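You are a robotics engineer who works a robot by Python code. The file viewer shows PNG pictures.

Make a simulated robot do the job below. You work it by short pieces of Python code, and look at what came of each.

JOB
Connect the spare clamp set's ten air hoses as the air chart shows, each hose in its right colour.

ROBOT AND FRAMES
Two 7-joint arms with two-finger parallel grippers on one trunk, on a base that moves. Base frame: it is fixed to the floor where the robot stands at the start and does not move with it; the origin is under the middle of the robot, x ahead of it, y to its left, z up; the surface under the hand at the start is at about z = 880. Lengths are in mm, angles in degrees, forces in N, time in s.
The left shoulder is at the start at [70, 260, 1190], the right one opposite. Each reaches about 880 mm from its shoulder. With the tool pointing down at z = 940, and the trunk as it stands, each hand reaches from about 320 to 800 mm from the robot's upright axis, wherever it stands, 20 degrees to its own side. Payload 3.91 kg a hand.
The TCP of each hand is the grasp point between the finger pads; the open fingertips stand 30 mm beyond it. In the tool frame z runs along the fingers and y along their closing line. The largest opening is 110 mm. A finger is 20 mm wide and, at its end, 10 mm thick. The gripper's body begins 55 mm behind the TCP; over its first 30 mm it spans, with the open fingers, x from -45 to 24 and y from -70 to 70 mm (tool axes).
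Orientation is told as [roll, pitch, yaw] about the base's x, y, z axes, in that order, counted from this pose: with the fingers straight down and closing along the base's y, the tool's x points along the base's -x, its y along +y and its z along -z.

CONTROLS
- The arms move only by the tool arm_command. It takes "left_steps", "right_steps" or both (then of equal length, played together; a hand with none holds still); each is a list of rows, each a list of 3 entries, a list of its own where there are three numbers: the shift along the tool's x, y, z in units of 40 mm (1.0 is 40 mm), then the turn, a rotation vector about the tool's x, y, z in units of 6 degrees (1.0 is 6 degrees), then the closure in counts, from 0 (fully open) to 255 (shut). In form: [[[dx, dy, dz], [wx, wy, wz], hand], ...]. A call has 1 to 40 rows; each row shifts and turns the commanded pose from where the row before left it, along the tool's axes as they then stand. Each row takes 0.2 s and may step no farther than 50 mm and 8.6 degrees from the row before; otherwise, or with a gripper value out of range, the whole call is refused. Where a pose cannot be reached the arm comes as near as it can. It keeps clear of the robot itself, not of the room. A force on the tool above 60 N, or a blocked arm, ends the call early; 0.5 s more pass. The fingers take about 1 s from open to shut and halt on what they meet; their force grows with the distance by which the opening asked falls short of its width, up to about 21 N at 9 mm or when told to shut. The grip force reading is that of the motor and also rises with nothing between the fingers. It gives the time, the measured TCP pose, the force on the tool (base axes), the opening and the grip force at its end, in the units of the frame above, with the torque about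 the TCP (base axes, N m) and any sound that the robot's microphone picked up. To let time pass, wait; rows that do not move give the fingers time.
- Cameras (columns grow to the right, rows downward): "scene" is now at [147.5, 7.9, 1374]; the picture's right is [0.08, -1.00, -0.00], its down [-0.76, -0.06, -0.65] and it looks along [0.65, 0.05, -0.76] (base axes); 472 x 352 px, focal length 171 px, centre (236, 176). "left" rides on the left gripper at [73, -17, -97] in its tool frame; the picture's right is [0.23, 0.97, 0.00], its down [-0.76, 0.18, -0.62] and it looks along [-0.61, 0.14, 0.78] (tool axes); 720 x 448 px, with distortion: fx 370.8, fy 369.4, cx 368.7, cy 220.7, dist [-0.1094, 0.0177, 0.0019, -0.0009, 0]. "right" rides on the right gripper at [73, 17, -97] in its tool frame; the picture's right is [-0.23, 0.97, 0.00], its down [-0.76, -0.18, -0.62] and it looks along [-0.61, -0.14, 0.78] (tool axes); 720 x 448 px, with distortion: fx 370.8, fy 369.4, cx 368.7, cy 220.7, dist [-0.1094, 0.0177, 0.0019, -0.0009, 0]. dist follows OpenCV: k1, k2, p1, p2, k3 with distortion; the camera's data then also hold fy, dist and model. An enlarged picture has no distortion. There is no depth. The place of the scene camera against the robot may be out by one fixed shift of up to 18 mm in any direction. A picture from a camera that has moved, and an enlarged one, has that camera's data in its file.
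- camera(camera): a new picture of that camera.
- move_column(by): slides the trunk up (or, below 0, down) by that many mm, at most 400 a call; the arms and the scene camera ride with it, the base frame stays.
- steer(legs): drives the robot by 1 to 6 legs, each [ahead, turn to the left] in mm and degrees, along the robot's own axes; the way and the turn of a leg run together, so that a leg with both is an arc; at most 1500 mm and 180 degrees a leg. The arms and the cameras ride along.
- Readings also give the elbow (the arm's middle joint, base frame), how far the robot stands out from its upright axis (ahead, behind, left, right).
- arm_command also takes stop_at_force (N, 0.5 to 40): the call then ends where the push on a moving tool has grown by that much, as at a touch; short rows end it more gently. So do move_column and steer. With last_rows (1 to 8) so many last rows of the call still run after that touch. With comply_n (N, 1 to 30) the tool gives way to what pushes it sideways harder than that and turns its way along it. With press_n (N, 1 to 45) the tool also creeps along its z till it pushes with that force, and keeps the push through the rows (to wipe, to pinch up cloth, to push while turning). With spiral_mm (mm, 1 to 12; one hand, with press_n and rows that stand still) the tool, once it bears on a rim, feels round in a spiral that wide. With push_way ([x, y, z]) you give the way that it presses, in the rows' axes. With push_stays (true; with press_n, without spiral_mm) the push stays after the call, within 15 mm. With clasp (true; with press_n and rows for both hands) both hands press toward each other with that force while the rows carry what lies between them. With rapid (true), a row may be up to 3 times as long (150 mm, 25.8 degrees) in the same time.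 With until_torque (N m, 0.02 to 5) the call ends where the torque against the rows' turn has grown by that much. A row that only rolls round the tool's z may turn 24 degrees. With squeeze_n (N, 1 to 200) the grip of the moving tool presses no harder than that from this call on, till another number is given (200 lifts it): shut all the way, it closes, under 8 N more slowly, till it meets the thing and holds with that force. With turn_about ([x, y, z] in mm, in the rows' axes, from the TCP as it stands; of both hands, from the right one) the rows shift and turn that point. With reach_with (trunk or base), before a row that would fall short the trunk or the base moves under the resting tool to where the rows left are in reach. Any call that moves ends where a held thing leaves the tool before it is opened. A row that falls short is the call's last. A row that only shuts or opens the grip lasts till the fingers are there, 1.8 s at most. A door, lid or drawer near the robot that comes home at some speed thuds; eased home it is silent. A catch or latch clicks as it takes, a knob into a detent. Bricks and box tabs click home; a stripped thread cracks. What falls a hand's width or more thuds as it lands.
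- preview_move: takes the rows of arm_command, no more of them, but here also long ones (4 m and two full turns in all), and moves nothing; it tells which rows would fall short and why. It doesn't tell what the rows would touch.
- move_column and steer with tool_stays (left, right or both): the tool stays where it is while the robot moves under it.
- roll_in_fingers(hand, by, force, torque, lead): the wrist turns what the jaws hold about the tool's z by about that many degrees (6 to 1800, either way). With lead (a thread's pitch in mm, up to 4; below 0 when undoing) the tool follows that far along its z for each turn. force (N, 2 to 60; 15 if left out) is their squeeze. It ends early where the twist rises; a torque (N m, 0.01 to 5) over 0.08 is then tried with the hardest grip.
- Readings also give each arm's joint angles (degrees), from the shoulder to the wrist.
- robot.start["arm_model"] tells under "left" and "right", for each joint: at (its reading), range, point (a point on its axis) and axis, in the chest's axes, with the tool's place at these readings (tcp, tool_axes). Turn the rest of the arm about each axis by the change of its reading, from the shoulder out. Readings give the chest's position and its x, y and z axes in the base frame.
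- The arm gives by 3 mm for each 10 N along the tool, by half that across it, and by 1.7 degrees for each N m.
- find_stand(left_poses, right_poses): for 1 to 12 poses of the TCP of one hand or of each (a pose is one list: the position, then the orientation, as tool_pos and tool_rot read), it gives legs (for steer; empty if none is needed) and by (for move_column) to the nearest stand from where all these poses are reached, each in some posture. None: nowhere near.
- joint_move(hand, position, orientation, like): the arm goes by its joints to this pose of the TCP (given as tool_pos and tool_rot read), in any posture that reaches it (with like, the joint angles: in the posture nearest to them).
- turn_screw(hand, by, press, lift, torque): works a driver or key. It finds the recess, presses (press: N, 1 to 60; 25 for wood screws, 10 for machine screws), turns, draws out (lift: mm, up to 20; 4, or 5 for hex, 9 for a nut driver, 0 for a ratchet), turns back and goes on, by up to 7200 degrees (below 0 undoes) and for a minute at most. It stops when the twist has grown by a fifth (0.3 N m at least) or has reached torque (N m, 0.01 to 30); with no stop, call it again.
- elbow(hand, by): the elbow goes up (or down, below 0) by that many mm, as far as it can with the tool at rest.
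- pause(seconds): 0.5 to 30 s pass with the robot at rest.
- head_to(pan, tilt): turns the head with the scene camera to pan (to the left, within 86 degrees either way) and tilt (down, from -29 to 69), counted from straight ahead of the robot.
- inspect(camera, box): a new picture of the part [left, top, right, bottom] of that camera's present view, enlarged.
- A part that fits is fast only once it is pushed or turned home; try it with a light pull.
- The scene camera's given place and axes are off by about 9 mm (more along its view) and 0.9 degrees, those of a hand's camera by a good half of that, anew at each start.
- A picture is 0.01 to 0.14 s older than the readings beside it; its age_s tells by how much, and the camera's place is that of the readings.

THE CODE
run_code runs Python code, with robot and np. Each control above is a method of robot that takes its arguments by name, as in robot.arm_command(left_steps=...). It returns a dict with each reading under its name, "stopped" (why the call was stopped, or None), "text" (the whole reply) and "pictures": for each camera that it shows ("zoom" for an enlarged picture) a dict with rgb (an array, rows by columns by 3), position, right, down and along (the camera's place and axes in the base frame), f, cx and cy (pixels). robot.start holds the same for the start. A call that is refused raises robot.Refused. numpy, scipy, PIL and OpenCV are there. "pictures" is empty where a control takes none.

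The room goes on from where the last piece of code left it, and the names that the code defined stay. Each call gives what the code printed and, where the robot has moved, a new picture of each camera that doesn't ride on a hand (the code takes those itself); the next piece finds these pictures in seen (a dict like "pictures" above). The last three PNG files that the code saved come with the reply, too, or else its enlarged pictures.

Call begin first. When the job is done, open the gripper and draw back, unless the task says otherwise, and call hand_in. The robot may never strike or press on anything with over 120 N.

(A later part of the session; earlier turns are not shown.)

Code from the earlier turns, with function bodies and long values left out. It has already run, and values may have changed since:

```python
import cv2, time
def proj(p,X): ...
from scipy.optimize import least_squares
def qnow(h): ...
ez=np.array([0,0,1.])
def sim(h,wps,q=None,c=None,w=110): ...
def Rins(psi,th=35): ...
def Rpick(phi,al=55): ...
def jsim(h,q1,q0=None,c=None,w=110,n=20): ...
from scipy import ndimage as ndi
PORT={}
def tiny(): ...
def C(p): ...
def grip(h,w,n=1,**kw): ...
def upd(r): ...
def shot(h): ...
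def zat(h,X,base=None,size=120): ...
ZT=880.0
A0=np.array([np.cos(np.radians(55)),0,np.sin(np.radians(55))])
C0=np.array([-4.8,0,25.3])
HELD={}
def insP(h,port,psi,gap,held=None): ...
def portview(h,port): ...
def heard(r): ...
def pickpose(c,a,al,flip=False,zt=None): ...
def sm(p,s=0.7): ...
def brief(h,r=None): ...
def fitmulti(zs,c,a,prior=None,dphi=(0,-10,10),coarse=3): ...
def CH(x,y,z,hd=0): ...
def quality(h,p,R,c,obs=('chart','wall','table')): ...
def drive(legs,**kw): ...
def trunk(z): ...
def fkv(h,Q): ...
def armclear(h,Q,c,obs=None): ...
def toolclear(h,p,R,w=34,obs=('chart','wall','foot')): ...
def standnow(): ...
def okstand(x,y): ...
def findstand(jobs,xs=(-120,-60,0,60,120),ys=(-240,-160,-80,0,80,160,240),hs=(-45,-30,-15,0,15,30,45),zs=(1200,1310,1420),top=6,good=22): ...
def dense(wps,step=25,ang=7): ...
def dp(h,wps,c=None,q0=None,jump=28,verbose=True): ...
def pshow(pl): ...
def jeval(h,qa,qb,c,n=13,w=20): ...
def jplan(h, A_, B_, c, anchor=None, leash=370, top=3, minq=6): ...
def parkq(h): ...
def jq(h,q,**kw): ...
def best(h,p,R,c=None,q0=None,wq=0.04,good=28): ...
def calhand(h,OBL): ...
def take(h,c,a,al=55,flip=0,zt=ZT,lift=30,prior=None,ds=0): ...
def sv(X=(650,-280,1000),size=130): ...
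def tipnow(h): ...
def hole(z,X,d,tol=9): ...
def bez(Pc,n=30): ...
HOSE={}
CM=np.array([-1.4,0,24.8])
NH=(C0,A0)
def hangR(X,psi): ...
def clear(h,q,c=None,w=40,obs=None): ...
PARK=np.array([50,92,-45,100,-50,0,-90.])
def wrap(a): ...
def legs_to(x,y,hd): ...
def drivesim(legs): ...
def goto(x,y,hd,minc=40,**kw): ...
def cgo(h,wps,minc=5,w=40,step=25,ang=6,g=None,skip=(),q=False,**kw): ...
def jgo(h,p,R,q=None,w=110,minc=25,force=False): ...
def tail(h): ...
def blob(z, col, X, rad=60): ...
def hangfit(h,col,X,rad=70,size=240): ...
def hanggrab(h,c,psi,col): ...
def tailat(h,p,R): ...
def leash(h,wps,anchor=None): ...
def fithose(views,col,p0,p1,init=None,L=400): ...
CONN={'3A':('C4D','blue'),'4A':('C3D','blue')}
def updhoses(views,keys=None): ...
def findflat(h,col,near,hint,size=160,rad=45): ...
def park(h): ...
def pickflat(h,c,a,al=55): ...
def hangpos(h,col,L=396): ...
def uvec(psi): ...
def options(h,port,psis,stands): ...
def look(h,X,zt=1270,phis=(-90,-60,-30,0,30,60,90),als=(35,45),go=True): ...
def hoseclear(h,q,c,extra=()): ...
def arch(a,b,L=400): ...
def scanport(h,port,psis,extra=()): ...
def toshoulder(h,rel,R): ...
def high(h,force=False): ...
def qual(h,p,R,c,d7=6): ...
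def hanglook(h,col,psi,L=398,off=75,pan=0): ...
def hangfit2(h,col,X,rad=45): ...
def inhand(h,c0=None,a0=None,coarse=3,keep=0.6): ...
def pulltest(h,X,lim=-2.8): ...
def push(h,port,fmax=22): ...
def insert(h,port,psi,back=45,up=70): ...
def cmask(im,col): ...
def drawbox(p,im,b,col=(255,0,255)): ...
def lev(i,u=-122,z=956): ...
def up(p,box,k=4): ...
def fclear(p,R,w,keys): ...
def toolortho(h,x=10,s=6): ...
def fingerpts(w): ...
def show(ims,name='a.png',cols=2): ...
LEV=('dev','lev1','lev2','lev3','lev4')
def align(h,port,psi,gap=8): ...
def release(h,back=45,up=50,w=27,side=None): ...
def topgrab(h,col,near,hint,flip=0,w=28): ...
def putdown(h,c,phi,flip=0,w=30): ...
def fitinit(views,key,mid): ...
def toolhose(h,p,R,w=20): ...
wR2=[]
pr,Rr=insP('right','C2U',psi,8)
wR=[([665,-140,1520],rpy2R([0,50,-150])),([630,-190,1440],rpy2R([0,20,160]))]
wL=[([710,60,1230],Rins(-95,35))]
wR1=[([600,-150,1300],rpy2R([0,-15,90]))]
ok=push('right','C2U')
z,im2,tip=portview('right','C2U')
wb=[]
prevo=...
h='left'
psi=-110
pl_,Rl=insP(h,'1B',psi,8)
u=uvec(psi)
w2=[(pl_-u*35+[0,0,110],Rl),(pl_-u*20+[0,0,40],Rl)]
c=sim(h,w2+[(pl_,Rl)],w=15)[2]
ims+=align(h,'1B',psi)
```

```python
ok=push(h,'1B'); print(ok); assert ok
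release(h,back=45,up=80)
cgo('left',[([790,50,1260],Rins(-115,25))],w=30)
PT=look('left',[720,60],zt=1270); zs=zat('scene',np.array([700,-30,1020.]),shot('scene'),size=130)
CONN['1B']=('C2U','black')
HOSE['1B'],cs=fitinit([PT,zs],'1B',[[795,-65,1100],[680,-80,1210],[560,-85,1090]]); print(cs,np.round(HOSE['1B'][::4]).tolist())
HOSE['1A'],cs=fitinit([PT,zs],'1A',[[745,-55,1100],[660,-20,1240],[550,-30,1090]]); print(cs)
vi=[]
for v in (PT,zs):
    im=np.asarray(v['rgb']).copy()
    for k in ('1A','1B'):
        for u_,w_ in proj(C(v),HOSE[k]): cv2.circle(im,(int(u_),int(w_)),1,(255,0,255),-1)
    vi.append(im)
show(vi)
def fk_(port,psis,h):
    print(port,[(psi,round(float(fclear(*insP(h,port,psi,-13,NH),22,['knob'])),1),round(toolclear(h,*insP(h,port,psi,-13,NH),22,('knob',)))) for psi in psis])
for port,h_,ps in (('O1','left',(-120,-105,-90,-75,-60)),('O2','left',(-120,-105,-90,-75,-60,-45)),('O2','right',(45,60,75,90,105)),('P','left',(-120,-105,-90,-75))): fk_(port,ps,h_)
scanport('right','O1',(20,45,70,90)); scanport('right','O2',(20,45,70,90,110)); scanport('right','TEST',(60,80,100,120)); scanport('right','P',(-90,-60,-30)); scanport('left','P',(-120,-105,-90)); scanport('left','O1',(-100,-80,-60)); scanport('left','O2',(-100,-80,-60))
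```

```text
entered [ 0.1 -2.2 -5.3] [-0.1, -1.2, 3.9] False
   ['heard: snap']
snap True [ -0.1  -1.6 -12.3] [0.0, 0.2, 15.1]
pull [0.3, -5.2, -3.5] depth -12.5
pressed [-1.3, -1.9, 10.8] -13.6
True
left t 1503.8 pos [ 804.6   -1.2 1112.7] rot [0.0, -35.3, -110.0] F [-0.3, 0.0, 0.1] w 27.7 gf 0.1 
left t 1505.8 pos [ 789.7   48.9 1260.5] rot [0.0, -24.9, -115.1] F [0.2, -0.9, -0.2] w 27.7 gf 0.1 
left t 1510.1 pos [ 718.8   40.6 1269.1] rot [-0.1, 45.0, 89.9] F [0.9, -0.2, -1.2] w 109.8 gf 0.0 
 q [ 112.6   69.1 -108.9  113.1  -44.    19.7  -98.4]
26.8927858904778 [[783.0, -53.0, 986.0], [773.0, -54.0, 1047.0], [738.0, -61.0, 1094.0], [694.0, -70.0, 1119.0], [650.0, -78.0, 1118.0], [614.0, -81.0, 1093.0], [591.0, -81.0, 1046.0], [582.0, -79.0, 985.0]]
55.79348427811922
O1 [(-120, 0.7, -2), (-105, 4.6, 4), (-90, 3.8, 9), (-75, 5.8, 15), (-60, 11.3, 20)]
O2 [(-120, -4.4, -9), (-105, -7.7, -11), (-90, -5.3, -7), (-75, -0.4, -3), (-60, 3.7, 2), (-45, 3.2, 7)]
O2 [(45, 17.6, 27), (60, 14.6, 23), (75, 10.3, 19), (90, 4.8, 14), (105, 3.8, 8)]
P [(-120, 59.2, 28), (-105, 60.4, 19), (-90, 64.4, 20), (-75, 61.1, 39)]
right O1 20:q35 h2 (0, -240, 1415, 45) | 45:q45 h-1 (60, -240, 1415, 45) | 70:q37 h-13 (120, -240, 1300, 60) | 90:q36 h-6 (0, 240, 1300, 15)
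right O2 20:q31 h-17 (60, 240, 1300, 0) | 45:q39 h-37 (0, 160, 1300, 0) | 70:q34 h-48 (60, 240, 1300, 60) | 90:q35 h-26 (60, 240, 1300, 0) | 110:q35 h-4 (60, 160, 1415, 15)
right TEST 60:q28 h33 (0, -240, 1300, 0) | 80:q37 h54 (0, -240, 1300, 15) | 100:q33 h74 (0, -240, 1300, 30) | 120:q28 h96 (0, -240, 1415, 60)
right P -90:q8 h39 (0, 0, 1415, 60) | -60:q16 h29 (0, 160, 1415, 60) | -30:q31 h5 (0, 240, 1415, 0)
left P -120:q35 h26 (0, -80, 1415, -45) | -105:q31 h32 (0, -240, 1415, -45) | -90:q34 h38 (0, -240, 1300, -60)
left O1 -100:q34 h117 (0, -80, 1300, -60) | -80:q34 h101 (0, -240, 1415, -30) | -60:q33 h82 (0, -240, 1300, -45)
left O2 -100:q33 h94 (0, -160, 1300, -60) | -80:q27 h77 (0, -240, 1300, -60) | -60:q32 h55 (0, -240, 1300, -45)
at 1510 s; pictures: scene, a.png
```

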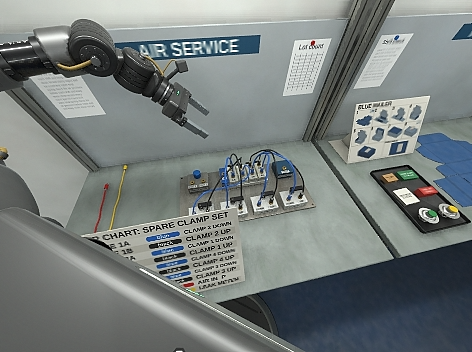

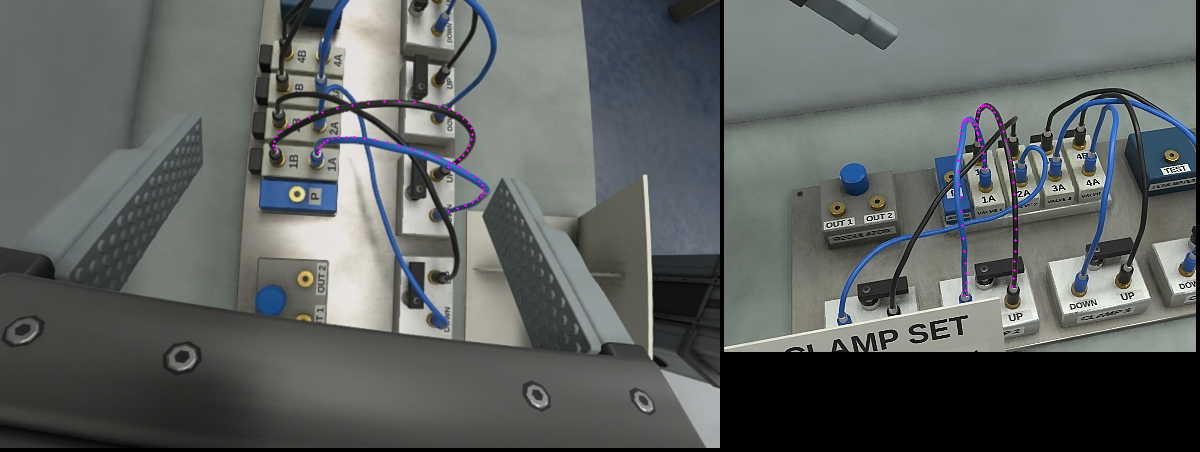

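```python
def fitpts(views,key,init):
    o,col=CONN[key]; p0,p1=PORT[key]+ez*34,PORT[o]+ez*34
    dts=[(C(v),ndi.distance_transform_edt(~cmask(np.asarray(v['rgb']),col)).astype('float32')) for v in views]
    def res(x):
        X=bez([p0]+list(x.reshape(-1,3))+[p1],40); r=[]
        for pc,dt in dts:
            uv=proj(pc,X); d=ndi.map_coordinates(dt,[uv[:,1],uv[:,0]],order=1,mode='nearest'); r.append(d*np.linalg.norm(X-pc['position'],axis=1)/pc['f'])
        sg=np.linalg.norm(np.diff(X,axis=0),axis=1); r.append([(sg.sum()-400)*0.3]); r.append((sg-sg.mean())*0.3); return np.concatenate(r)
    s=least_squares(res,np.array(init,float).ravel(),loss='cauchy',f_scale=4,max_nfev=80,x_scale=10); return bez([p0]+list(s.x.reshape(-1,3))+[p1],40),s.cost
X,cs=fitpts([PT,zs],'2A',[[745,-140,1060],[690,-150,980],[680,-20,940],[650,60,1010],[590,105,1030]]); HOSE['2A']=X; print(cs,np.round(X[::4]).tolist())
HOSE['2B'],cs=fitinit([PT,zs],'2B',[[790,-125,1080],[660,-50,1160],[570,45,1060]]); print(cs)
vi=[]
for v in (PT,zs):
    im=np.asarray(v['rgb']).copy()
    for k in ('2A','2B'):
        for u_,w_ in proj(C(v),HOSE[k]): cv2.circle(im,(int(u_),int(w_)),1,(255,0,255),-1)
    vi.append(im)
show(vi)
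HELD['right']=(CM,A0); HELD['left']=(C0,A0)
options('right','O1',(-40,-25,-10,5,20),[(109,0,1410,hd) for hd in (0,20,40,60)]+[(100,160,1410,hd) for hd in (0,20,40)]+[(60,240,1410,hd) for hd in (0,20)])
options('left','P',(-120,-105,-90),[(109,0,1410,hd) for hd in (0,-15,-30)])
options('left','O2',(-50,-40,-30,-20),[(109,0,1410,hd) for hd in (15,0,-15,-30)])
```

```text
176.1990466543669 [[743.0, -104.0, 986.0], [736.0, -113.0, 1030.0], [720.0, -112.0, 1032.0], [702.0, -95.0, 1016.0], [684.0, -62.0, 998.0], [665.0, -20.0, 989.0], [646.0, 21.0, 991.0], [624.0, 57.0, 1000.0], [599.0, 83.0, 1007.0], [575.0, 99.0, 997.0]]
16.00364984116488
[109, 0, 1410, 0] -40:-- | -25:-- | -10:q4/-1 h29 c7 w232 | 5:q10/8 h12 c15 w238 | 20:q15/14 h-15 c31 w233
[109, 0, 1410, 20] -40:q3/3 h45 c86 w208 | -25:q8/7 h33 c95 w224 | -10:q14/14 h29 c88 w232 | 5:q16/14 h10 c64 w238 | 20:q35/6 h-17 c54 w233
[109, 0, 1410, 40] -40:q4/3 h45 c116 w208 | -25:q8/7 h33 c97 w225 | -10:q9/-1 h29 c88 w232 | 5:q15/12 h12 c83 w232 | 20:q12/8 h-15 c86 w233
[109, 0, 1410, 60] -40:q5/-1 h45 c118 w200 | -25:q7/-1 h33 c98 w199 | -10:q2/-1 h29 c88 w186 | 5:q7/-1 h12 c83 w178 | 20:q2/2 h-15 c86 w171
[100, 160, 1410, 0] -40:q5/5 h45 c90 w208 | -25:q8/10 h33 c102 w224 | -10:q18/10 h29 c39 w232 | 5:q30/10 h12 c58 w238 | 20:q38/27 h-15 c65 w233
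[100, 160, 1410, 20] -40:q6/-1 h45 c122 w208 | -25:q9/9 h33 c102 w225 | -10:q14/7 h29 c88 w232 | 5:q14/8 h12 c71 w238 | 20:q38/12 h-15 c86 w233
[100, 160, 1410, 40] -40:-- | -25:q5/-1 h33 c102 w211 | -10:q10/-1 h29 c88 w209 | 5:q5/-1 h12 c83 w211 | 20:q26/-1 h-15 c52 w233
[60, 240, 1410, 0] -40:q11/10 h45 c105 w208 | -25:q14/14 h33 c20 w224 | -10:q24/6 h29 c54 w232 | 5:q39/22 h13 c58 w238 | 20:q39/36 h-15 c68 w233
[60, 240, 1410, 20] -40:q11/8 h45 c122 w208 | -25:q17/7 h33 c102 w224 | -10:q10/8 h29 c34 w232 | 5:q32/6 h12 c65 w238 | 20:q43/30 h-15 c79 w233
[109, 0, 1410, 0] -120:-- | -105:q13/24 h32 c96 w125 | -90:q25/32 h38 c119 w145
[109, 0, 1410, -15] -120:q32/31 h26 c138 w96 | -105:q41/37 h32 c137 w125 | -90:q42/37 h38 c136 w145
[109, 0, 1410, -30] -120:q37/32 h26 c157 w96 | -105:q44/35 h32 c156 w125 | -90:q47/42 h38 c143 w145
[109, 0, 1410, 15] -50:q27/31 h28 c41 w199 | -40:q28/30 h21 c42 w210 | -30:q27/29 h17 c45 w221 | -20:q25/26 h-6 c48 w230
[109, 0, 1410, 0] -50:q49/44 h28 c78 w199 | -40:q49/42 h21 c84 w210 | -30:q47/35 h16 c86 w221 | -20:q44/30 h-6 c83 w230
[109, 0, 1410, -15] -50:q45/33 h27 c77 w199 | -40:q43/30 h20 c84 w210 | -30:q41/28 h16 c84 w221 | -20:q41/18 h-6 c94 w230
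[109, 0, 1410, -30] -50:q34/21 h27 c52 w199 | -40:q31/18 h20 c70 w210 | -30:q30/16 h16 c74 w221 | -20:q29/12 h-6 c55 w230
at 1510 s; pictures: a.png
```

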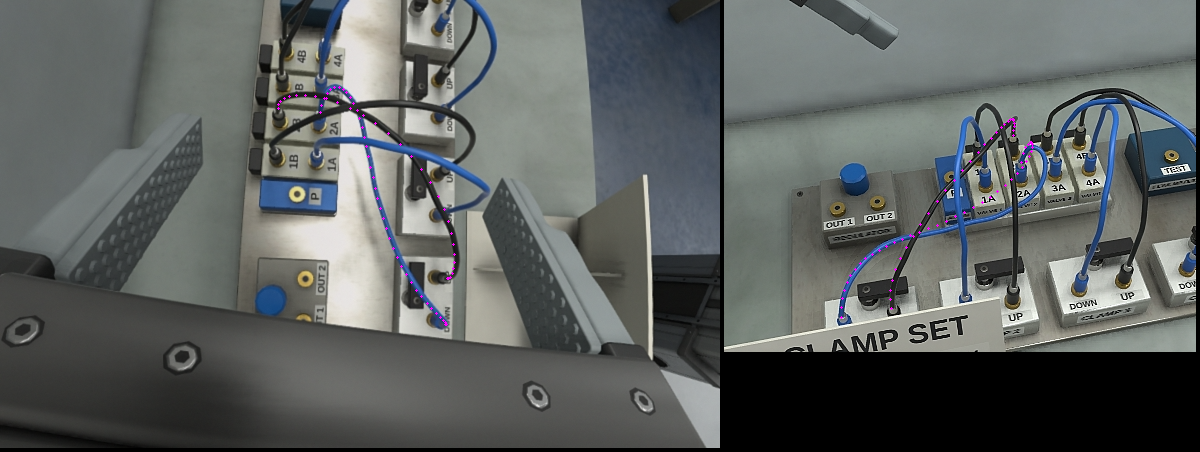

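```python
import inspect as _ins
print(brief('left')); print(brief('right')); print(standnow())
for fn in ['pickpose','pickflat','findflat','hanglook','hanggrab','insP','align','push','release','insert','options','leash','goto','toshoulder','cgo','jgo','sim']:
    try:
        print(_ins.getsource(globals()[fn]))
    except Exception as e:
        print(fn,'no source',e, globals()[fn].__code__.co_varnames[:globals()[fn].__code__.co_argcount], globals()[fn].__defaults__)
r=robot.camera(camera='scene')
```

```text
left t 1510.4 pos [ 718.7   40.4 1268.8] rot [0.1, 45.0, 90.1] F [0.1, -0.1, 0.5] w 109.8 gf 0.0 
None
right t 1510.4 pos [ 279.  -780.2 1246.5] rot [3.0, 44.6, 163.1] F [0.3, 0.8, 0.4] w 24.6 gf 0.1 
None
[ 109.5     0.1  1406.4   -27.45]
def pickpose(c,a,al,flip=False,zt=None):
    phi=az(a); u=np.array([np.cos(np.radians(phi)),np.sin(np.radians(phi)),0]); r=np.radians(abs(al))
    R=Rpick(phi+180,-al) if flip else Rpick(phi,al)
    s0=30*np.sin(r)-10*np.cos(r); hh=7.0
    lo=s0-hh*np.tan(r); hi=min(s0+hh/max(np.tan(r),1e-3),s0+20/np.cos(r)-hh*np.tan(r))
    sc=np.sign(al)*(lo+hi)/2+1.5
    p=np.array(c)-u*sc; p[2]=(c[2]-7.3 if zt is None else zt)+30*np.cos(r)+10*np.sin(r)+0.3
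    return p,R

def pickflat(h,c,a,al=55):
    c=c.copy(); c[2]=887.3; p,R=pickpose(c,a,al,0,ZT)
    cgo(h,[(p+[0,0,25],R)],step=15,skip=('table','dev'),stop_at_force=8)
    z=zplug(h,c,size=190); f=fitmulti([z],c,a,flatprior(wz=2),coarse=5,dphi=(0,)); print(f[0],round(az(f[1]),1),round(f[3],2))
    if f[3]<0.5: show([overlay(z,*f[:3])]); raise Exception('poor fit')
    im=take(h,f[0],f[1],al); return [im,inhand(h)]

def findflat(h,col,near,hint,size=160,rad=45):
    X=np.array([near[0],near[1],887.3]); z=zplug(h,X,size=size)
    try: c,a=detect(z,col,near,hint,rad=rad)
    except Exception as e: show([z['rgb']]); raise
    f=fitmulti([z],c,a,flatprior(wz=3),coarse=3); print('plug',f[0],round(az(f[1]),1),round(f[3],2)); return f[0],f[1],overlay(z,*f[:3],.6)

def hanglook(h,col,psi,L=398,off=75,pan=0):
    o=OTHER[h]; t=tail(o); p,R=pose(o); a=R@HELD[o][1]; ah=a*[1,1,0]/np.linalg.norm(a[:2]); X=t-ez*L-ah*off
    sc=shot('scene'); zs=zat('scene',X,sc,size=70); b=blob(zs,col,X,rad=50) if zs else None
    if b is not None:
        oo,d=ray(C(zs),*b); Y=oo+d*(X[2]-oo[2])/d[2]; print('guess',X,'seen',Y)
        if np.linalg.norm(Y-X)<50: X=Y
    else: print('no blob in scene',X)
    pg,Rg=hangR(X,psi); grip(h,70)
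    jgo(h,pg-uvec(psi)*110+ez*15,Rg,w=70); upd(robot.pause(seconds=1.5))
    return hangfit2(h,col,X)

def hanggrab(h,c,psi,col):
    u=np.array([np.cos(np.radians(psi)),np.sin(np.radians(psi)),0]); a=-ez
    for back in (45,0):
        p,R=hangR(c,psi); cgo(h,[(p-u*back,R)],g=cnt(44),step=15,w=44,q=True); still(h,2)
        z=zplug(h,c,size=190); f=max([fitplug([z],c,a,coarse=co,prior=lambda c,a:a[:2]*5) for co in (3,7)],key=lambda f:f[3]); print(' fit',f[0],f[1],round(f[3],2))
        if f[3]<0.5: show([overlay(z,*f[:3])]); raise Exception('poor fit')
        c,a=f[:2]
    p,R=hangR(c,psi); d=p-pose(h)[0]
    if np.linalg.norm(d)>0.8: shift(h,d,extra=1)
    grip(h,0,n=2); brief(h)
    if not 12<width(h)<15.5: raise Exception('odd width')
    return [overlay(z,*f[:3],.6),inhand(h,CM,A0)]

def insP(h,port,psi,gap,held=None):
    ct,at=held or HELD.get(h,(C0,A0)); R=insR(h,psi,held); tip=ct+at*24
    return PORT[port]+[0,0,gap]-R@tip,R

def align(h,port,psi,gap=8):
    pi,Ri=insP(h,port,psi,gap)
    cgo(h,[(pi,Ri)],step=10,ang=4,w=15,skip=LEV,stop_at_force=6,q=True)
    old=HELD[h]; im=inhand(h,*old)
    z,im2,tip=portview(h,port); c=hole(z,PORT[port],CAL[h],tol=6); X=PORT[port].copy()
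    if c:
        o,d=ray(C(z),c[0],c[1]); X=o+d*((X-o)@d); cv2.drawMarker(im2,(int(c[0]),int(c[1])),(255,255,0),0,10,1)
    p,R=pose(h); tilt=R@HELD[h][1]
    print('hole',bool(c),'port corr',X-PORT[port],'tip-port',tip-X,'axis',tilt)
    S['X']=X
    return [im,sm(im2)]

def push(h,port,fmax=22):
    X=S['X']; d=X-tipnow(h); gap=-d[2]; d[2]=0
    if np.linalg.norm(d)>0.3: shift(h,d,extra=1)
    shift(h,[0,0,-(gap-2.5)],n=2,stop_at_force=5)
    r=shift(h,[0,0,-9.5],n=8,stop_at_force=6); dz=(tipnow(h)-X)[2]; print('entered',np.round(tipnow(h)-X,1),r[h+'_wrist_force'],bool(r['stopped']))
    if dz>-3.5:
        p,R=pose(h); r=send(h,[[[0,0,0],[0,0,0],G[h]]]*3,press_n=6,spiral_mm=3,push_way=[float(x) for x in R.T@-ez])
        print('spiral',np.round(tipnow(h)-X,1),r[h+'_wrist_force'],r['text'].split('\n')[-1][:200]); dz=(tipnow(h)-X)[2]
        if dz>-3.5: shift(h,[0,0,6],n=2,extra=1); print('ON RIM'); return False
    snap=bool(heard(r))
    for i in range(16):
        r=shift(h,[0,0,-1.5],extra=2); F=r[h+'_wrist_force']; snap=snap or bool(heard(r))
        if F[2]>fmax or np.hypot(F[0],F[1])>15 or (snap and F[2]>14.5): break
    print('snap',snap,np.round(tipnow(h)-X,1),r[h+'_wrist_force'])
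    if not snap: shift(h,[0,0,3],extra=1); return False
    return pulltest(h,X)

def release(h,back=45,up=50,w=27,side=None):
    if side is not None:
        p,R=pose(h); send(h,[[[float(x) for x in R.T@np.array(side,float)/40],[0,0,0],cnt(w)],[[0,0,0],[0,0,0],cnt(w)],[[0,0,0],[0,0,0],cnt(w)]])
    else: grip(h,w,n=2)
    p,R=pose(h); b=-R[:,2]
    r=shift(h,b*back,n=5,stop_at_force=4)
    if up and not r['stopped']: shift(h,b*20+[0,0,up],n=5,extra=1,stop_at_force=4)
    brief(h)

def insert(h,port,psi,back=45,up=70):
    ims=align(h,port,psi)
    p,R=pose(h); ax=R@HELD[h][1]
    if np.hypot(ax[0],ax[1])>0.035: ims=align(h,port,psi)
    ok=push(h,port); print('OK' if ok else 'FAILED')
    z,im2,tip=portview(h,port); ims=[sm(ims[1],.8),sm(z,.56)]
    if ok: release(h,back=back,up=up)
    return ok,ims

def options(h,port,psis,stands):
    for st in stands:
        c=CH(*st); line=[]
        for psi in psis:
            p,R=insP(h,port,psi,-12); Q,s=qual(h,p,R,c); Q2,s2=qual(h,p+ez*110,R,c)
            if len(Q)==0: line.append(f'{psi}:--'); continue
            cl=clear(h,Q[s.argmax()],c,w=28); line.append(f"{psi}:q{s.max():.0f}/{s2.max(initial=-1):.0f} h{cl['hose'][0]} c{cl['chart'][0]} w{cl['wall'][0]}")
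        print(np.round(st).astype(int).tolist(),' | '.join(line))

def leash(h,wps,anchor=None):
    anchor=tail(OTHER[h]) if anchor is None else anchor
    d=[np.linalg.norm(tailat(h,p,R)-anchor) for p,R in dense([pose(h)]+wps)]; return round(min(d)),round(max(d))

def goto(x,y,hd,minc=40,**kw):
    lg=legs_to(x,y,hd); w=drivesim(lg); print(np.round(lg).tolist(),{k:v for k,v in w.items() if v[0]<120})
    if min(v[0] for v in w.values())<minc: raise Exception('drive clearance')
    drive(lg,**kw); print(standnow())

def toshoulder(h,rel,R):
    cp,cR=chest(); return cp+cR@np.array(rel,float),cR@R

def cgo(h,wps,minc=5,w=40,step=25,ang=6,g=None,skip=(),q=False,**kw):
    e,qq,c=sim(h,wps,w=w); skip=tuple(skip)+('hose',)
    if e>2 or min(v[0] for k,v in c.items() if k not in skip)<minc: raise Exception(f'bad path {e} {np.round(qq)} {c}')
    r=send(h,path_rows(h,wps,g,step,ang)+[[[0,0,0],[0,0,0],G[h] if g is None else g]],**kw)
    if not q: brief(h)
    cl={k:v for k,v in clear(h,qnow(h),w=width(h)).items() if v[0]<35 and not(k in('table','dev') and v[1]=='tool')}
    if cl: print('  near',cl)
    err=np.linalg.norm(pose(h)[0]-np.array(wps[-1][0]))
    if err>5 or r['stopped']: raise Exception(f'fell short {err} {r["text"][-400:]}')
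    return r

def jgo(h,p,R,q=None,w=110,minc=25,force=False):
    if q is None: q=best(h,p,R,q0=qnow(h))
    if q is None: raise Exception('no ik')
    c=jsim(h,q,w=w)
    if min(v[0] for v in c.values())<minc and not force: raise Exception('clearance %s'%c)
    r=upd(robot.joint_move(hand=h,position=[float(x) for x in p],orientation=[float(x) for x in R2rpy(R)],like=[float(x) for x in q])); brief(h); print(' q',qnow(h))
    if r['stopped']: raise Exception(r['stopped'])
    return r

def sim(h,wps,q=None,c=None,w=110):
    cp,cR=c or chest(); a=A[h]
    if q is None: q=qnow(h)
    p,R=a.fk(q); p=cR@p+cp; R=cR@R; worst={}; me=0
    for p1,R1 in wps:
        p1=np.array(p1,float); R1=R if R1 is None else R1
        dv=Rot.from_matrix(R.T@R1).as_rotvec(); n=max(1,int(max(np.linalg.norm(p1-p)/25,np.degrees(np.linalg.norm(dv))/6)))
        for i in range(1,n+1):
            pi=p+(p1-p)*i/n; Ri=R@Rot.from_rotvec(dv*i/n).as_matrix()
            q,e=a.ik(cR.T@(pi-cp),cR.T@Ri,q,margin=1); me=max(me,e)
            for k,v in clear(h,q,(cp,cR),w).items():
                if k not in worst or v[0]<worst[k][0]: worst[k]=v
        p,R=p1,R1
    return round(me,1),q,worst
at 1510 s; pictures: none, as the robot has not moved
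```

```python
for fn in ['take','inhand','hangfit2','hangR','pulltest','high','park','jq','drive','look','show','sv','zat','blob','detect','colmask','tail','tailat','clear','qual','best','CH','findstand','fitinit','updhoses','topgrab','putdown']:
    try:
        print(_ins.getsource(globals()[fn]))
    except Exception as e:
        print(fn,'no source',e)
sc=shot('scene'); lf=shot('left')
show([sm(sc['rgb'],2),lf['rgb']],cols=2)
```

```text
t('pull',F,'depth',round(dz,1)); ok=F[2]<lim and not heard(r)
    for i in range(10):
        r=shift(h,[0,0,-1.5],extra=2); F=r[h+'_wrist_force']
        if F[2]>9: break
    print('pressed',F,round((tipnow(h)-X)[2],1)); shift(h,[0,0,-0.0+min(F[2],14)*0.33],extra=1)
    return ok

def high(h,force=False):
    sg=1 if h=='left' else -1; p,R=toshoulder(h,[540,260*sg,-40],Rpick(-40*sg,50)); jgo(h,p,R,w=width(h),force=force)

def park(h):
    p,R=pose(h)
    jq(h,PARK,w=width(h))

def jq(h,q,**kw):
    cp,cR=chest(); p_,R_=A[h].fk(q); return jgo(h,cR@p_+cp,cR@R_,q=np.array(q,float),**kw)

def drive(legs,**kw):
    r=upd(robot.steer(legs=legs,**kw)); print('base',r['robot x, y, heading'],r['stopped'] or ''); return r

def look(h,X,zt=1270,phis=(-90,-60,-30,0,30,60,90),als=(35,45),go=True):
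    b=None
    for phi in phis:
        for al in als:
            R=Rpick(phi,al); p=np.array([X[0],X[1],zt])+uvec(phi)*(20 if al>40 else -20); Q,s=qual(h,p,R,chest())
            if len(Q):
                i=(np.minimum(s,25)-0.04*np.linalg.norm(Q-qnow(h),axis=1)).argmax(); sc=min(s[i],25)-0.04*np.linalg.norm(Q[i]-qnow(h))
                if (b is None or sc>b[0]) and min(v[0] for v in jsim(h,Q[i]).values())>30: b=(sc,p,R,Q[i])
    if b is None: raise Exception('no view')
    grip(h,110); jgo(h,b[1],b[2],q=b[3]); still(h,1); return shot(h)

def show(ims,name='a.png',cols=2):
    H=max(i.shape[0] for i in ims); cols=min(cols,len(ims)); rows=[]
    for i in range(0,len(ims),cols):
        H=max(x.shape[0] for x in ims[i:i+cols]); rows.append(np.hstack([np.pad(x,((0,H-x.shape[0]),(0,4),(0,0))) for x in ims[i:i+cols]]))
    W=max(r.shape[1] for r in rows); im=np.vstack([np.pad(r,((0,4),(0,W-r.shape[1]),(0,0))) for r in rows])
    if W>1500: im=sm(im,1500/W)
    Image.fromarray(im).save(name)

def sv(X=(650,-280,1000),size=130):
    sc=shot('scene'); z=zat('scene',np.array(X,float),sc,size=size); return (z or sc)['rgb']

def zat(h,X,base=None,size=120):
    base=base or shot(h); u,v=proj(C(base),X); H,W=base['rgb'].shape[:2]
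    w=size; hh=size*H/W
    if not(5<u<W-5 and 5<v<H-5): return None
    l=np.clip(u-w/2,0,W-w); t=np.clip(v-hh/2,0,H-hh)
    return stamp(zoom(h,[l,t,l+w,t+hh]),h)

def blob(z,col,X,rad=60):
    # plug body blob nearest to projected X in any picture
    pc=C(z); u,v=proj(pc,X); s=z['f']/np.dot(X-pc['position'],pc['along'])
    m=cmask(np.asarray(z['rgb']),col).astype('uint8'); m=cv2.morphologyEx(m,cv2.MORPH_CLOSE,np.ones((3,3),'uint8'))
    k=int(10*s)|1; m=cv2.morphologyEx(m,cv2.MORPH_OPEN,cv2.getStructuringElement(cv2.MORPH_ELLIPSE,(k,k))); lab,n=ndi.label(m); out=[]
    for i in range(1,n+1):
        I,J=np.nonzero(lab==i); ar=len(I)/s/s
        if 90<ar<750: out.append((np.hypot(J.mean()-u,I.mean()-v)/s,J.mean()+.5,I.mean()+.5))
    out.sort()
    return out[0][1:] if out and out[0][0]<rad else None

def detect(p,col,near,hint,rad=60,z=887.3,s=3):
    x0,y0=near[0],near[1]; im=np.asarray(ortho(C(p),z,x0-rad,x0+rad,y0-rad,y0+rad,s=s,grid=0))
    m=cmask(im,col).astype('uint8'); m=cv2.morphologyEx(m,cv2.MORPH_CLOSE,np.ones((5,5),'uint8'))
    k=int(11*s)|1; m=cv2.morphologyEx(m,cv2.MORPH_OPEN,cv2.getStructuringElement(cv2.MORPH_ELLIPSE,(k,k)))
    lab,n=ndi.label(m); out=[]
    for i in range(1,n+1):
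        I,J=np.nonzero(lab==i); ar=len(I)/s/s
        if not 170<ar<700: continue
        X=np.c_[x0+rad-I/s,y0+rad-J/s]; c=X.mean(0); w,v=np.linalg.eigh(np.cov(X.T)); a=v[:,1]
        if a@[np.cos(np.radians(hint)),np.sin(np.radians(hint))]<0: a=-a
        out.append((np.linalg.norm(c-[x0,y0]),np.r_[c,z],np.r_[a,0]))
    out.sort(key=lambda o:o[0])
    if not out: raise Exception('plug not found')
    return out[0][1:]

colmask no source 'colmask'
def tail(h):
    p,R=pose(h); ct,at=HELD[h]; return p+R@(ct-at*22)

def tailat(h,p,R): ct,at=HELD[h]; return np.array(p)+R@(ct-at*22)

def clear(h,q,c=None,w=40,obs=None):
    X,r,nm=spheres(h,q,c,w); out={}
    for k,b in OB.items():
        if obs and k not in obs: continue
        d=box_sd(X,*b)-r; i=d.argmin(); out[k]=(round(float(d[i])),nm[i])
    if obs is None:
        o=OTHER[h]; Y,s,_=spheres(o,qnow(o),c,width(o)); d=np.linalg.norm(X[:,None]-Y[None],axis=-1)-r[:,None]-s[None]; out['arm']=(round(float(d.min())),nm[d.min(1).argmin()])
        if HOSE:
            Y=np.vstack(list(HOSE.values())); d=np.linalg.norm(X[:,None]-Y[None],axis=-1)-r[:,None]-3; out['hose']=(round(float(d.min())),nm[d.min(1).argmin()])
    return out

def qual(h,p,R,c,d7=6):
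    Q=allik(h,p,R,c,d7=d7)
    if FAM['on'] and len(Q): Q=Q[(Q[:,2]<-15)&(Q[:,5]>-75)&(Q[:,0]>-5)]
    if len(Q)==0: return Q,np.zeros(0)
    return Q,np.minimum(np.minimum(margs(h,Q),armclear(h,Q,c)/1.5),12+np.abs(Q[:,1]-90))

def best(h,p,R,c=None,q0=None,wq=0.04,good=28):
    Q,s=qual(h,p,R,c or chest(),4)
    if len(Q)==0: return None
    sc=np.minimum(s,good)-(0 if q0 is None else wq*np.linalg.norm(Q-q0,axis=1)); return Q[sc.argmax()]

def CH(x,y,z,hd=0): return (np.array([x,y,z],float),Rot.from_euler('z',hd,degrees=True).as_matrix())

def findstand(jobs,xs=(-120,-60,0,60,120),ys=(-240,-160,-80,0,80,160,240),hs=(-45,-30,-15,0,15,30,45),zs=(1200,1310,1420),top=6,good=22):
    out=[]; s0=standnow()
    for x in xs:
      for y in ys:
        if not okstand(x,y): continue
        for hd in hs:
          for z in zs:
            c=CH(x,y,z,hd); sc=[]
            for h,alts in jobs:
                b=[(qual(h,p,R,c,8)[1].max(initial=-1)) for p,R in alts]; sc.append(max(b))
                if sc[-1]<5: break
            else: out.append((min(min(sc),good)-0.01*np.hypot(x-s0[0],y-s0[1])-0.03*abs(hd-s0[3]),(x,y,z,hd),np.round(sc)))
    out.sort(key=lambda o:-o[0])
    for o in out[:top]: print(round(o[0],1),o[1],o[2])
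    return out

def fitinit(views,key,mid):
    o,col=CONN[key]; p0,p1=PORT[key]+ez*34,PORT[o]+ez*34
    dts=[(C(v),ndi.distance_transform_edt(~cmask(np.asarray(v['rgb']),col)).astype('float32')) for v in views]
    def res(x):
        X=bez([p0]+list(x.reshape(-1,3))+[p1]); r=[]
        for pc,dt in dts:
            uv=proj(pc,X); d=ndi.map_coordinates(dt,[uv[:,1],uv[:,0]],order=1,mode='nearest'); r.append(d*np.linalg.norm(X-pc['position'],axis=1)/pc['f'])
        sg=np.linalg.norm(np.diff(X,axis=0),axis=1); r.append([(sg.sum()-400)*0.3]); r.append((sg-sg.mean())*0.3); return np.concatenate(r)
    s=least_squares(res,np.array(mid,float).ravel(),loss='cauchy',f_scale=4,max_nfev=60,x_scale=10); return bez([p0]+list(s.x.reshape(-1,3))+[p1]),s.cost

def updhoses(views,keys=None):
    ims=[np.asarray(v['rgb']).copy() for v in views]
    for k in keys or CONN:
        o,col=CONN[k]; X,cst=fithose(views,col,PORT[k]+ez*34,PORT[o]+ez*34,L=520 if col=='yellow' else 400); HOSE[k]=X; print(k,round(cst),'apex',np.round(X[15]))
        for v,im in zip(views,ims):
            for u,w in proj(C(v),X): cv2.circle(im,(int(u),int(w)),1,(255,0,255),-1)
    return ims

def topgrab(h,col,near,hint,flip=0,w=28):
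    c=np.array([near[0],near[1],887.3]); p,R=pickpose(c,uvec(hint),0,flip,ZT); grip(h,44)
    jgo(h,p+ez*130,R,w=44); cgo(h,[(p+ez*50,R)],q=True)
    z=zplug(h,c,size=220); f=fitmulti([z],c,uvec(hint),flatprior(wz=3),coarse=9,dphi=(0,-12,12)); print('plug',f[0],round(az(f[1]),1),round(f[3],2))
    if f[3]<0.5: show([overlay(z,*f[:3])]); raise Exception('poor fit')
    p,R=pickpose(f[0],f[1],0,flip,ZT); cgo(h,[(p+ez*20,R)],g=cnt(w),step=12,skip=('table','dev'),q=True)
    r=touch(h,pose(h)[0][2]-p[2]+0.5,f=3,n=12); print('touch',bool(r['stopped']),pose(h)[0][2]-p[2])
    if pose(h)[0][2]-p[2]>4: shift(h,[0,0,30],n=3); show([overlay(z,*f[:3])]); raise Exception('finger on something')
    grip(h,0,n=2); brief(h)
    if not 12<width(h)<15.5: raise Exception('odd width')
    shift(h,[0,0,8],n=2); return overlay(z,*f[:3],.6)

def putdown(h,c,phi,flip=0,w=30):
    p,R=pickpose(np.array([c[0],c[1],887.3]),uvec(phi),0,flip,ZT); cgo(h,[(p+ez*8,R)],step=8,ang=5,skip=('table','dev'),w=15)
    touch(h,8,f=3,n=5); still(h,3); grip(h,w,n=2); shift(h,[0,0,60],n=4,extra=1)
at 1510 s; pictures: a.png
```

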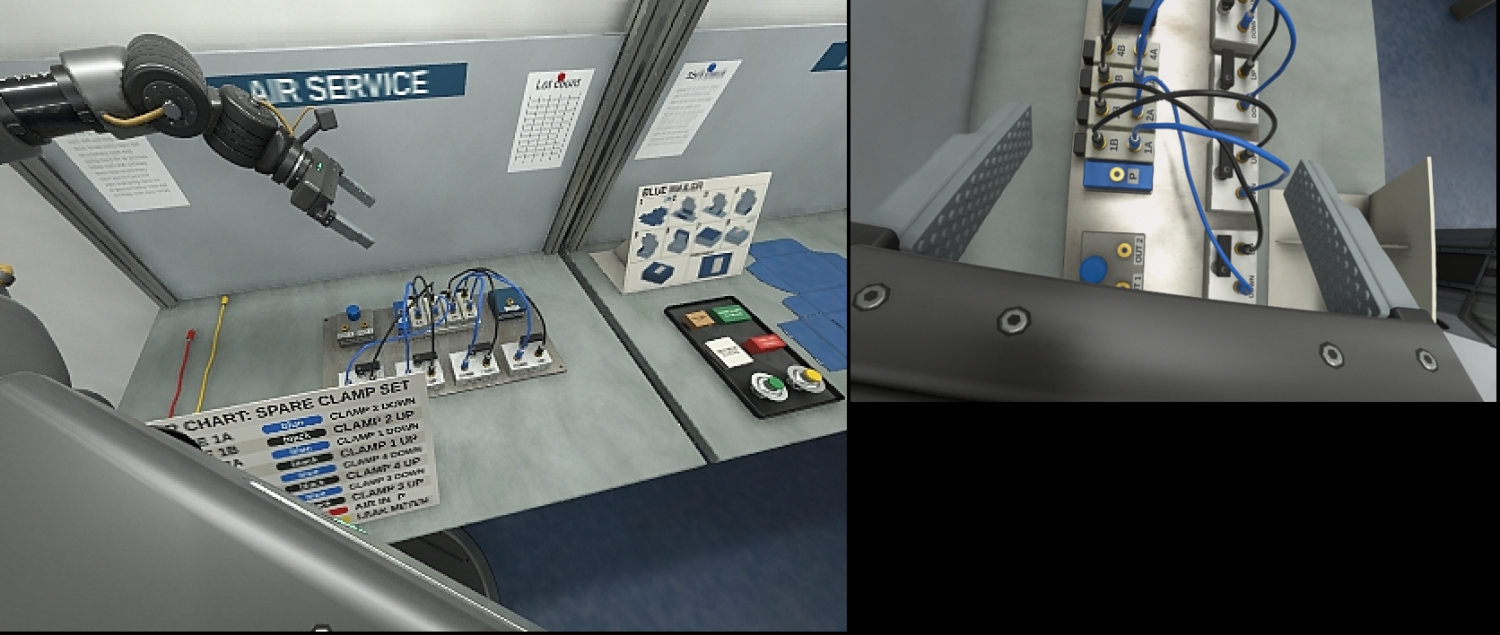

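```python
p,R=toshoulder('left',[540,260,-40],Rpick(-40,50)); print(p, jsim('left',best('left',p,R,q0=qnow('left'))))
high('left')
s=standnow(); goto(s[0],s[1],8)
upd(robot.head_to(pan=25,tilt=48))
tiny()
show([sv((700,500,890),170),sm(shot('scene')['rgb'],1.5)])
```

```text
[ 708.53  -18.05 1366.32] {'chart': (211, 'tool'), 'foot': (379, 'tool'), 'wall': (170, 'tool'), 'table': (373, 'tool'), 'dev': (313, 'tool'), 'knob': (282, 'tool'), 'postL': (302, 'upper'), 'postR': (555, 'tool'), 'lev1': (299, 'tool'), 'lev2': (306, 'tool'), 'lev3': (358, 'tool'), 'lev4': (443, 'tool'), 'arm': (390, 'upper'), 'hose': (131, 'tool')}
left t 1511.8 pos [ 708.9  -18.2 1366.1] rot [-0.3, 49.8, 112.4] F [-0.3, 0.0, 0.3] w 109.8 gf 0.1 
 q [118.9  62.2 -98.1 123.8 -51.5  -0.5 -62.2]
[[0.0, 35.0]] {}
base [111.4, -3.1, 8.3] 
[ 108.6    -2.3  1404.5     8.21]
at 1515 s; pictures: scene, t.png, a.png
```

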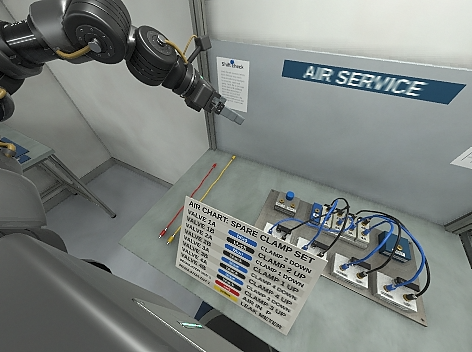

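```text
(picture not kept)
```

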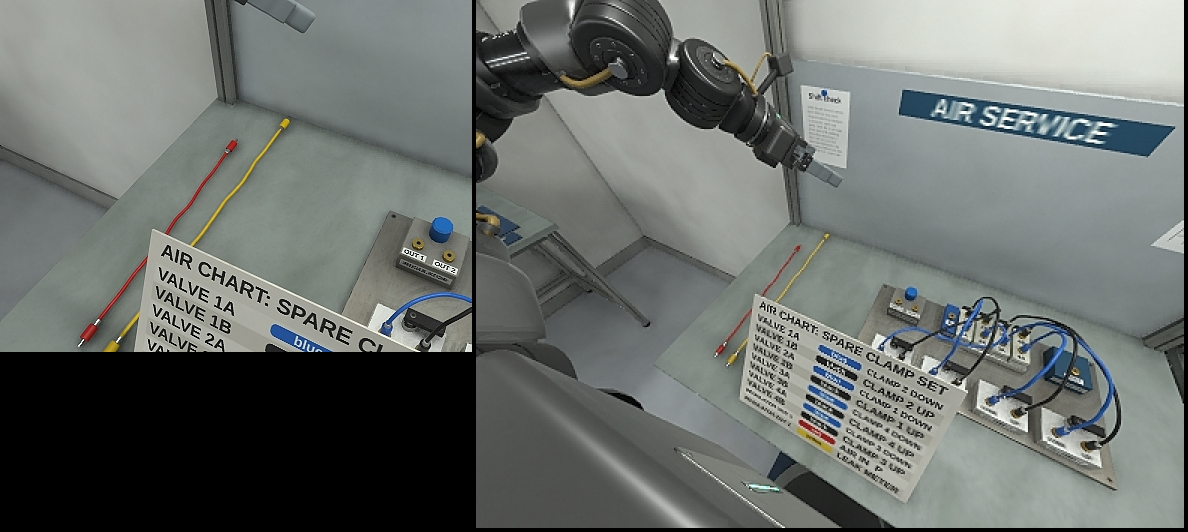

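```python
h='left'
c=np.array([768,556,887.3]); a=uvec(7)
p,R=pickpose(c,a,55,0,ZT)
for hd in (-10,0,8,16):
    cc=CH(109,0,1405,hd); Q,s=qual(h,p,R,cc)
    if len(Q):
        cl=clear(h,Q[s.argmax()],cc,w=34); print(hd,round(s.max()),np.round(Q[s.argmax()]),{k:v for k,v in cl.items() if v[0]<90})
q=best(h,p+[0,0,180],R,q0=qnow(h)); print(q, jsim(h,q,w=34))
print(sim(h,[(p+[0,0,90],R),(p+[0,0,3],R)],q=q,w=34))
```

```text
-10 50 [   6.   52.  -23.   65.   -4.  -11. -116.] {'table': (9, 'tool')}
0 55 [  27.   46.  -44.   57.   -5.  -11. -116.] {'table': (9, 'tool')}
8 45 [ 48.  39. -81.  47.   1.  -7. -98.] {'table': (9, 'tool')}
16 27 [ 54.  23. -87.  29.  -1.   1. -98.] {'chart': (58, 'upper'), 'table': (9, 'tool')}
[  82.38   54.27 -113.98   80.36   -7.58  -20.79  -74.  ] {'chart': (179, 'wrist'), 'foot': (283, 'tool'), 'wall': (137, 'tool'), 'table': (189, 'tool'), 'dev': (349, 'tool'), 'knob': (363, 'tool'), 'postL': (134, 'tool'), 'postR': (905, 'tool'), 'lev1': (402, 'tool'), 'lev2': (509, 'tool'), 'lev3': (611, 'tool'), 'lev4': (722, 'tool'), 'arm': (390, 'upper'), 'hose': (377, 'tool')}
(0.0, array([  59.7 ,   38.04, -115.41,   47.83,   11.41,   -9.8 ,  -72.68]), {'chart': (102, 'fore'), 'foot': (172, 'wrist'), 'wall': (139, 'tool'), 'table': (12, 'tool'), 'dev': (312, 'tool'), 'knob': (357, 'tool'), 'postL': (134, 'tool'), 'postR': (1037, 'tool'), 'lev1': (382, 'tool'), 'lev2': (512, 'tool'), 'lev3': (643, 'tool'), 'lev4': (775, 'tool'), 'arm': (390, 'upper'), 'hose': (376, 'tool')})
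at 1515 s; pictures: none, as the robot has not moved
```

```python
h='left'; grip(h,34); jgo(h,p+[0,0,180],R,w=34); cgo(h,[(p+[0,0,90],R)])
cB,aB,im=findflat(h,'red',(768,556),7)
show([im,shot(h)['rgb']])
```

```text
left t 1518.1 pos [ 749.8  553.5 1085.5] rot [0.5, 55.0, -172.7] F [0.2, 0.2, -0.3] w 34.1 gf 0.0 
 q [  80.1   54.9 -109.9   80.2   -8.8  -20.5  -75.8]
left t 1519.6 pos [750.9 554.7 998. ] rot [-0.3, 54.8, -173.2] F [-0.3, 0.0, -1.0] w 34.1 gf 0.0 
plug [766.17 554.81 888.98] 9.7 0.87
at 1520 s; pictures: scene, a.png
```

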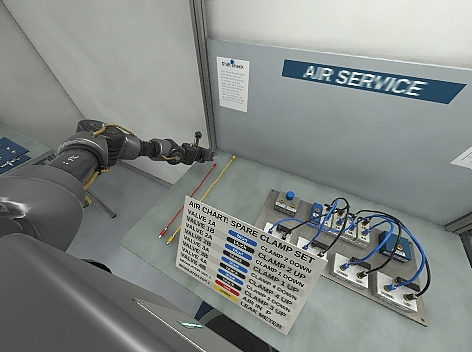

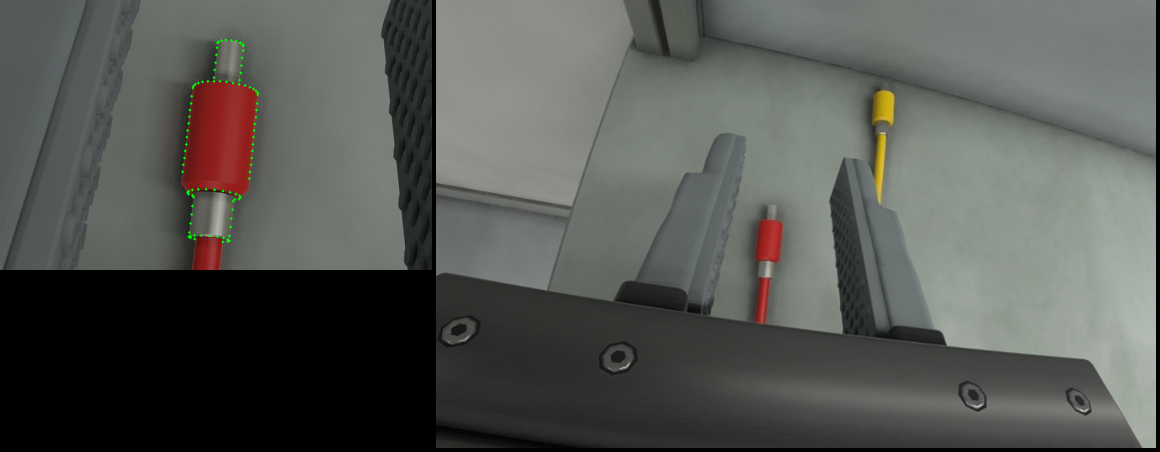

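```python
ims=pickflat('left',cB,aB); print(HELD['left']); show(ims)
```

```text
left t 1522.9 pos [749.1 551.3 929.4] rot [-0.6, 55.2, -170.7] F [0.5, 0.1, -1.2] w 34.1 gf 0.1 
[765.61 554.41 889.48] 9.5 0.74
 touch False [748.4 551.5 905.2] plan z 905.7
left t 1526.5 pos [748.4 552.  905.3] rot [0.4, 55.0, -170.4] F [-0.6, 0.4, 0.4] w 13.4 gf 20.2 
inhand c [-4.84 -0.49 25.46] angle 53.0 ay 0.002 good [0.84, 0.84, 0.84]
(array([-4.81, -0.5 , 25.41]), array([0.59, 0.  , 0.81]))
at 1527 s; pictures: scene, a.png
```

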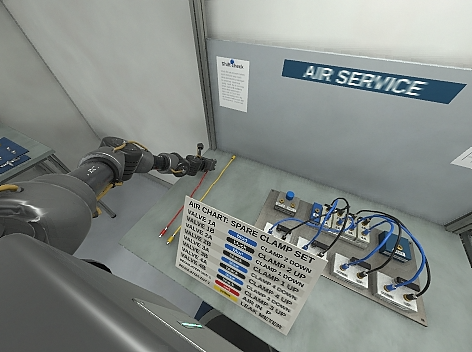

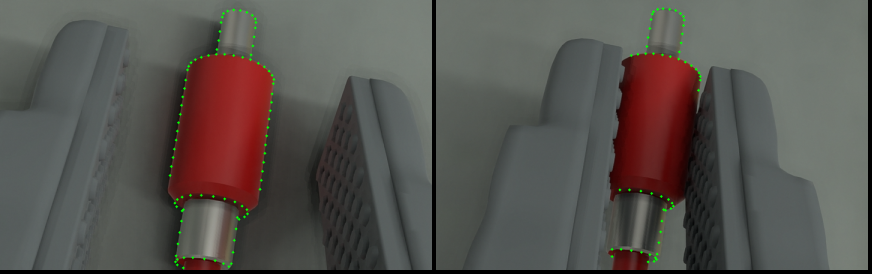

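```python
h='left'
wps=[([690,545,1100],Rpick(5,55)),([660,525,1380],Rpick(-15,65)),([640,440,1640],Rpick(-35,75))]
print(sim(h,wps,w=15))
w2=[toshoulder('left',[560,200,230],Rpick(-55,75)),toshoulder('left',[620,-60,230],Rpick(-60,75))]
print([np.round(w[0]) for w in w2]); print(sim(h,wps+w2,w=15))
cgo(h,wps,w=15,skip=('table',))
show([sm(shot('scene')['rgb'],2)])
```

```text
(0.0, array([131.17,  61.76, -85.8 ,  86.9 , -51.62,  26.26, -79.21]), {'chart': (130, 'fore'), 'foot': (198, 'wrist'), 'wall': (150, 'tool'), 'table': (67, 'tool'), 'dev': (311, 'tool'), 'knob': (354, 'tool'), 'postL': (149, 'tool'), 'postR': (996, 'tool'), 'lev1': (378, 'tool'), 'lev2': (508, 'tool'), 'lev3': (639, 'tool'), 'lev4': (771, 'tool'), 'arm': (390, 'upper'), 'hose': (370, 'tool')})
[array([ 636.,  277., 1634.]), array([ 732.,   28., 1634.])]
(0.0, array([122.23,  18.  , -83.43,  79.94, -35.46,   8.3 , -64.16]), {'chart': (130, 'fore'), 'foot': (198, 'wrist'), 'wall': (150, 'tool'), 'table': (67, 'tool'), 'dev': (311, 'tool'), 'knob': (354, 'tool'), 'postL': (149, 'tool'), 'postR': (586, 'tool'), 'lev1': (378, 'tool'), 'lev2': (508, 'tool'), 'lev3': (639, 'tool'), 'lev4': (735, 'tool'), 'arm': (390, 'upper'), 'hose': (370, 'tool')})
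left t 1534.1 pos [ 640.   441.5 1637.1] rot [1.4, 75.0, 146.8] F [0.7, 0.0, 0.0] w 13.4 gf 20.7
at 1534 s; pictures: scene, a.png
```

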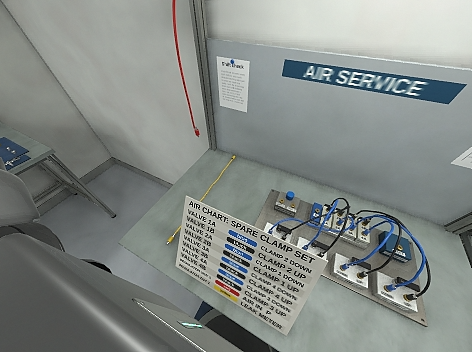

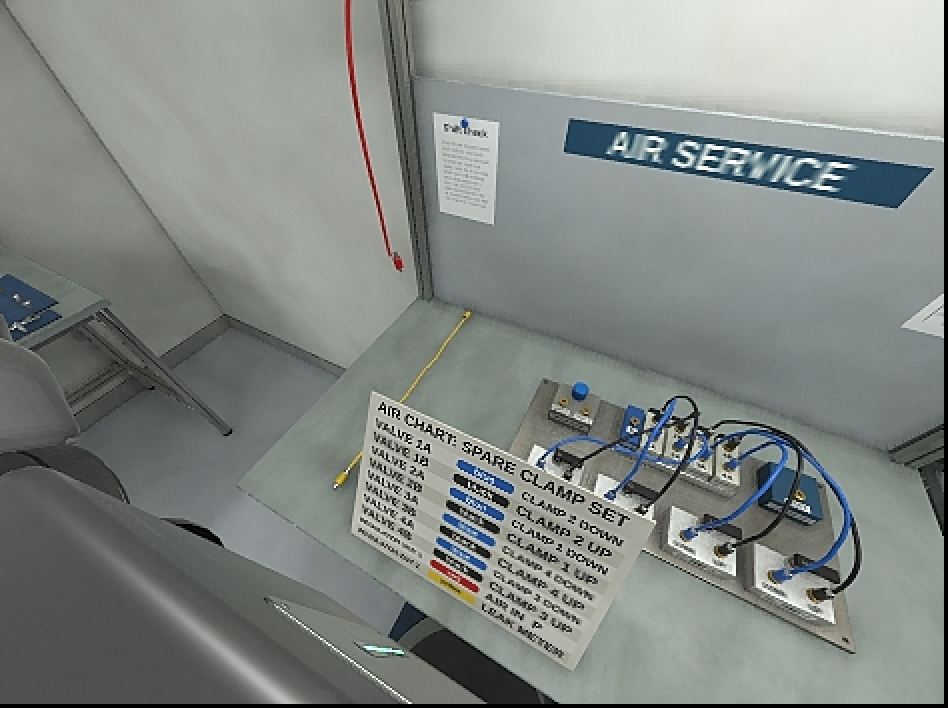

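```python
cgo('left',w2,w=15)
upd(robot.head_to(pan=0,tilt=40)); upd(robot.pause(seconds=9))
hd=standnow()[3]
f,ims=hanglook('right','red',hd+75)
show(ims)
```

```text
left t 1541.4 pos [ 728.7   26.  1634.4] rot [-0.1, 75.0, 127.6] F [0.1, 0.1, -0.1] w 13.4 gf 20.7 
guess [ 685.26   82.97 1217.1 ] seen [ 683.98   78.43 1217.1 ]
right t 1556.6 pos [ 669.6  -45.8 1252.2] rot [-0.2, -35.0, 83.2] F [0.4, -0.4, 0.5] w 69.6 gf 0.1 
 q [ 98.6  38.9 -90.9 107.5 -56.9   9.8  89. ]
fit [ 691.46   77.35 1213.97] [-0.   -0.06 -1.  ] 0.87
at 1558 s; pictures: scene, a.png
```

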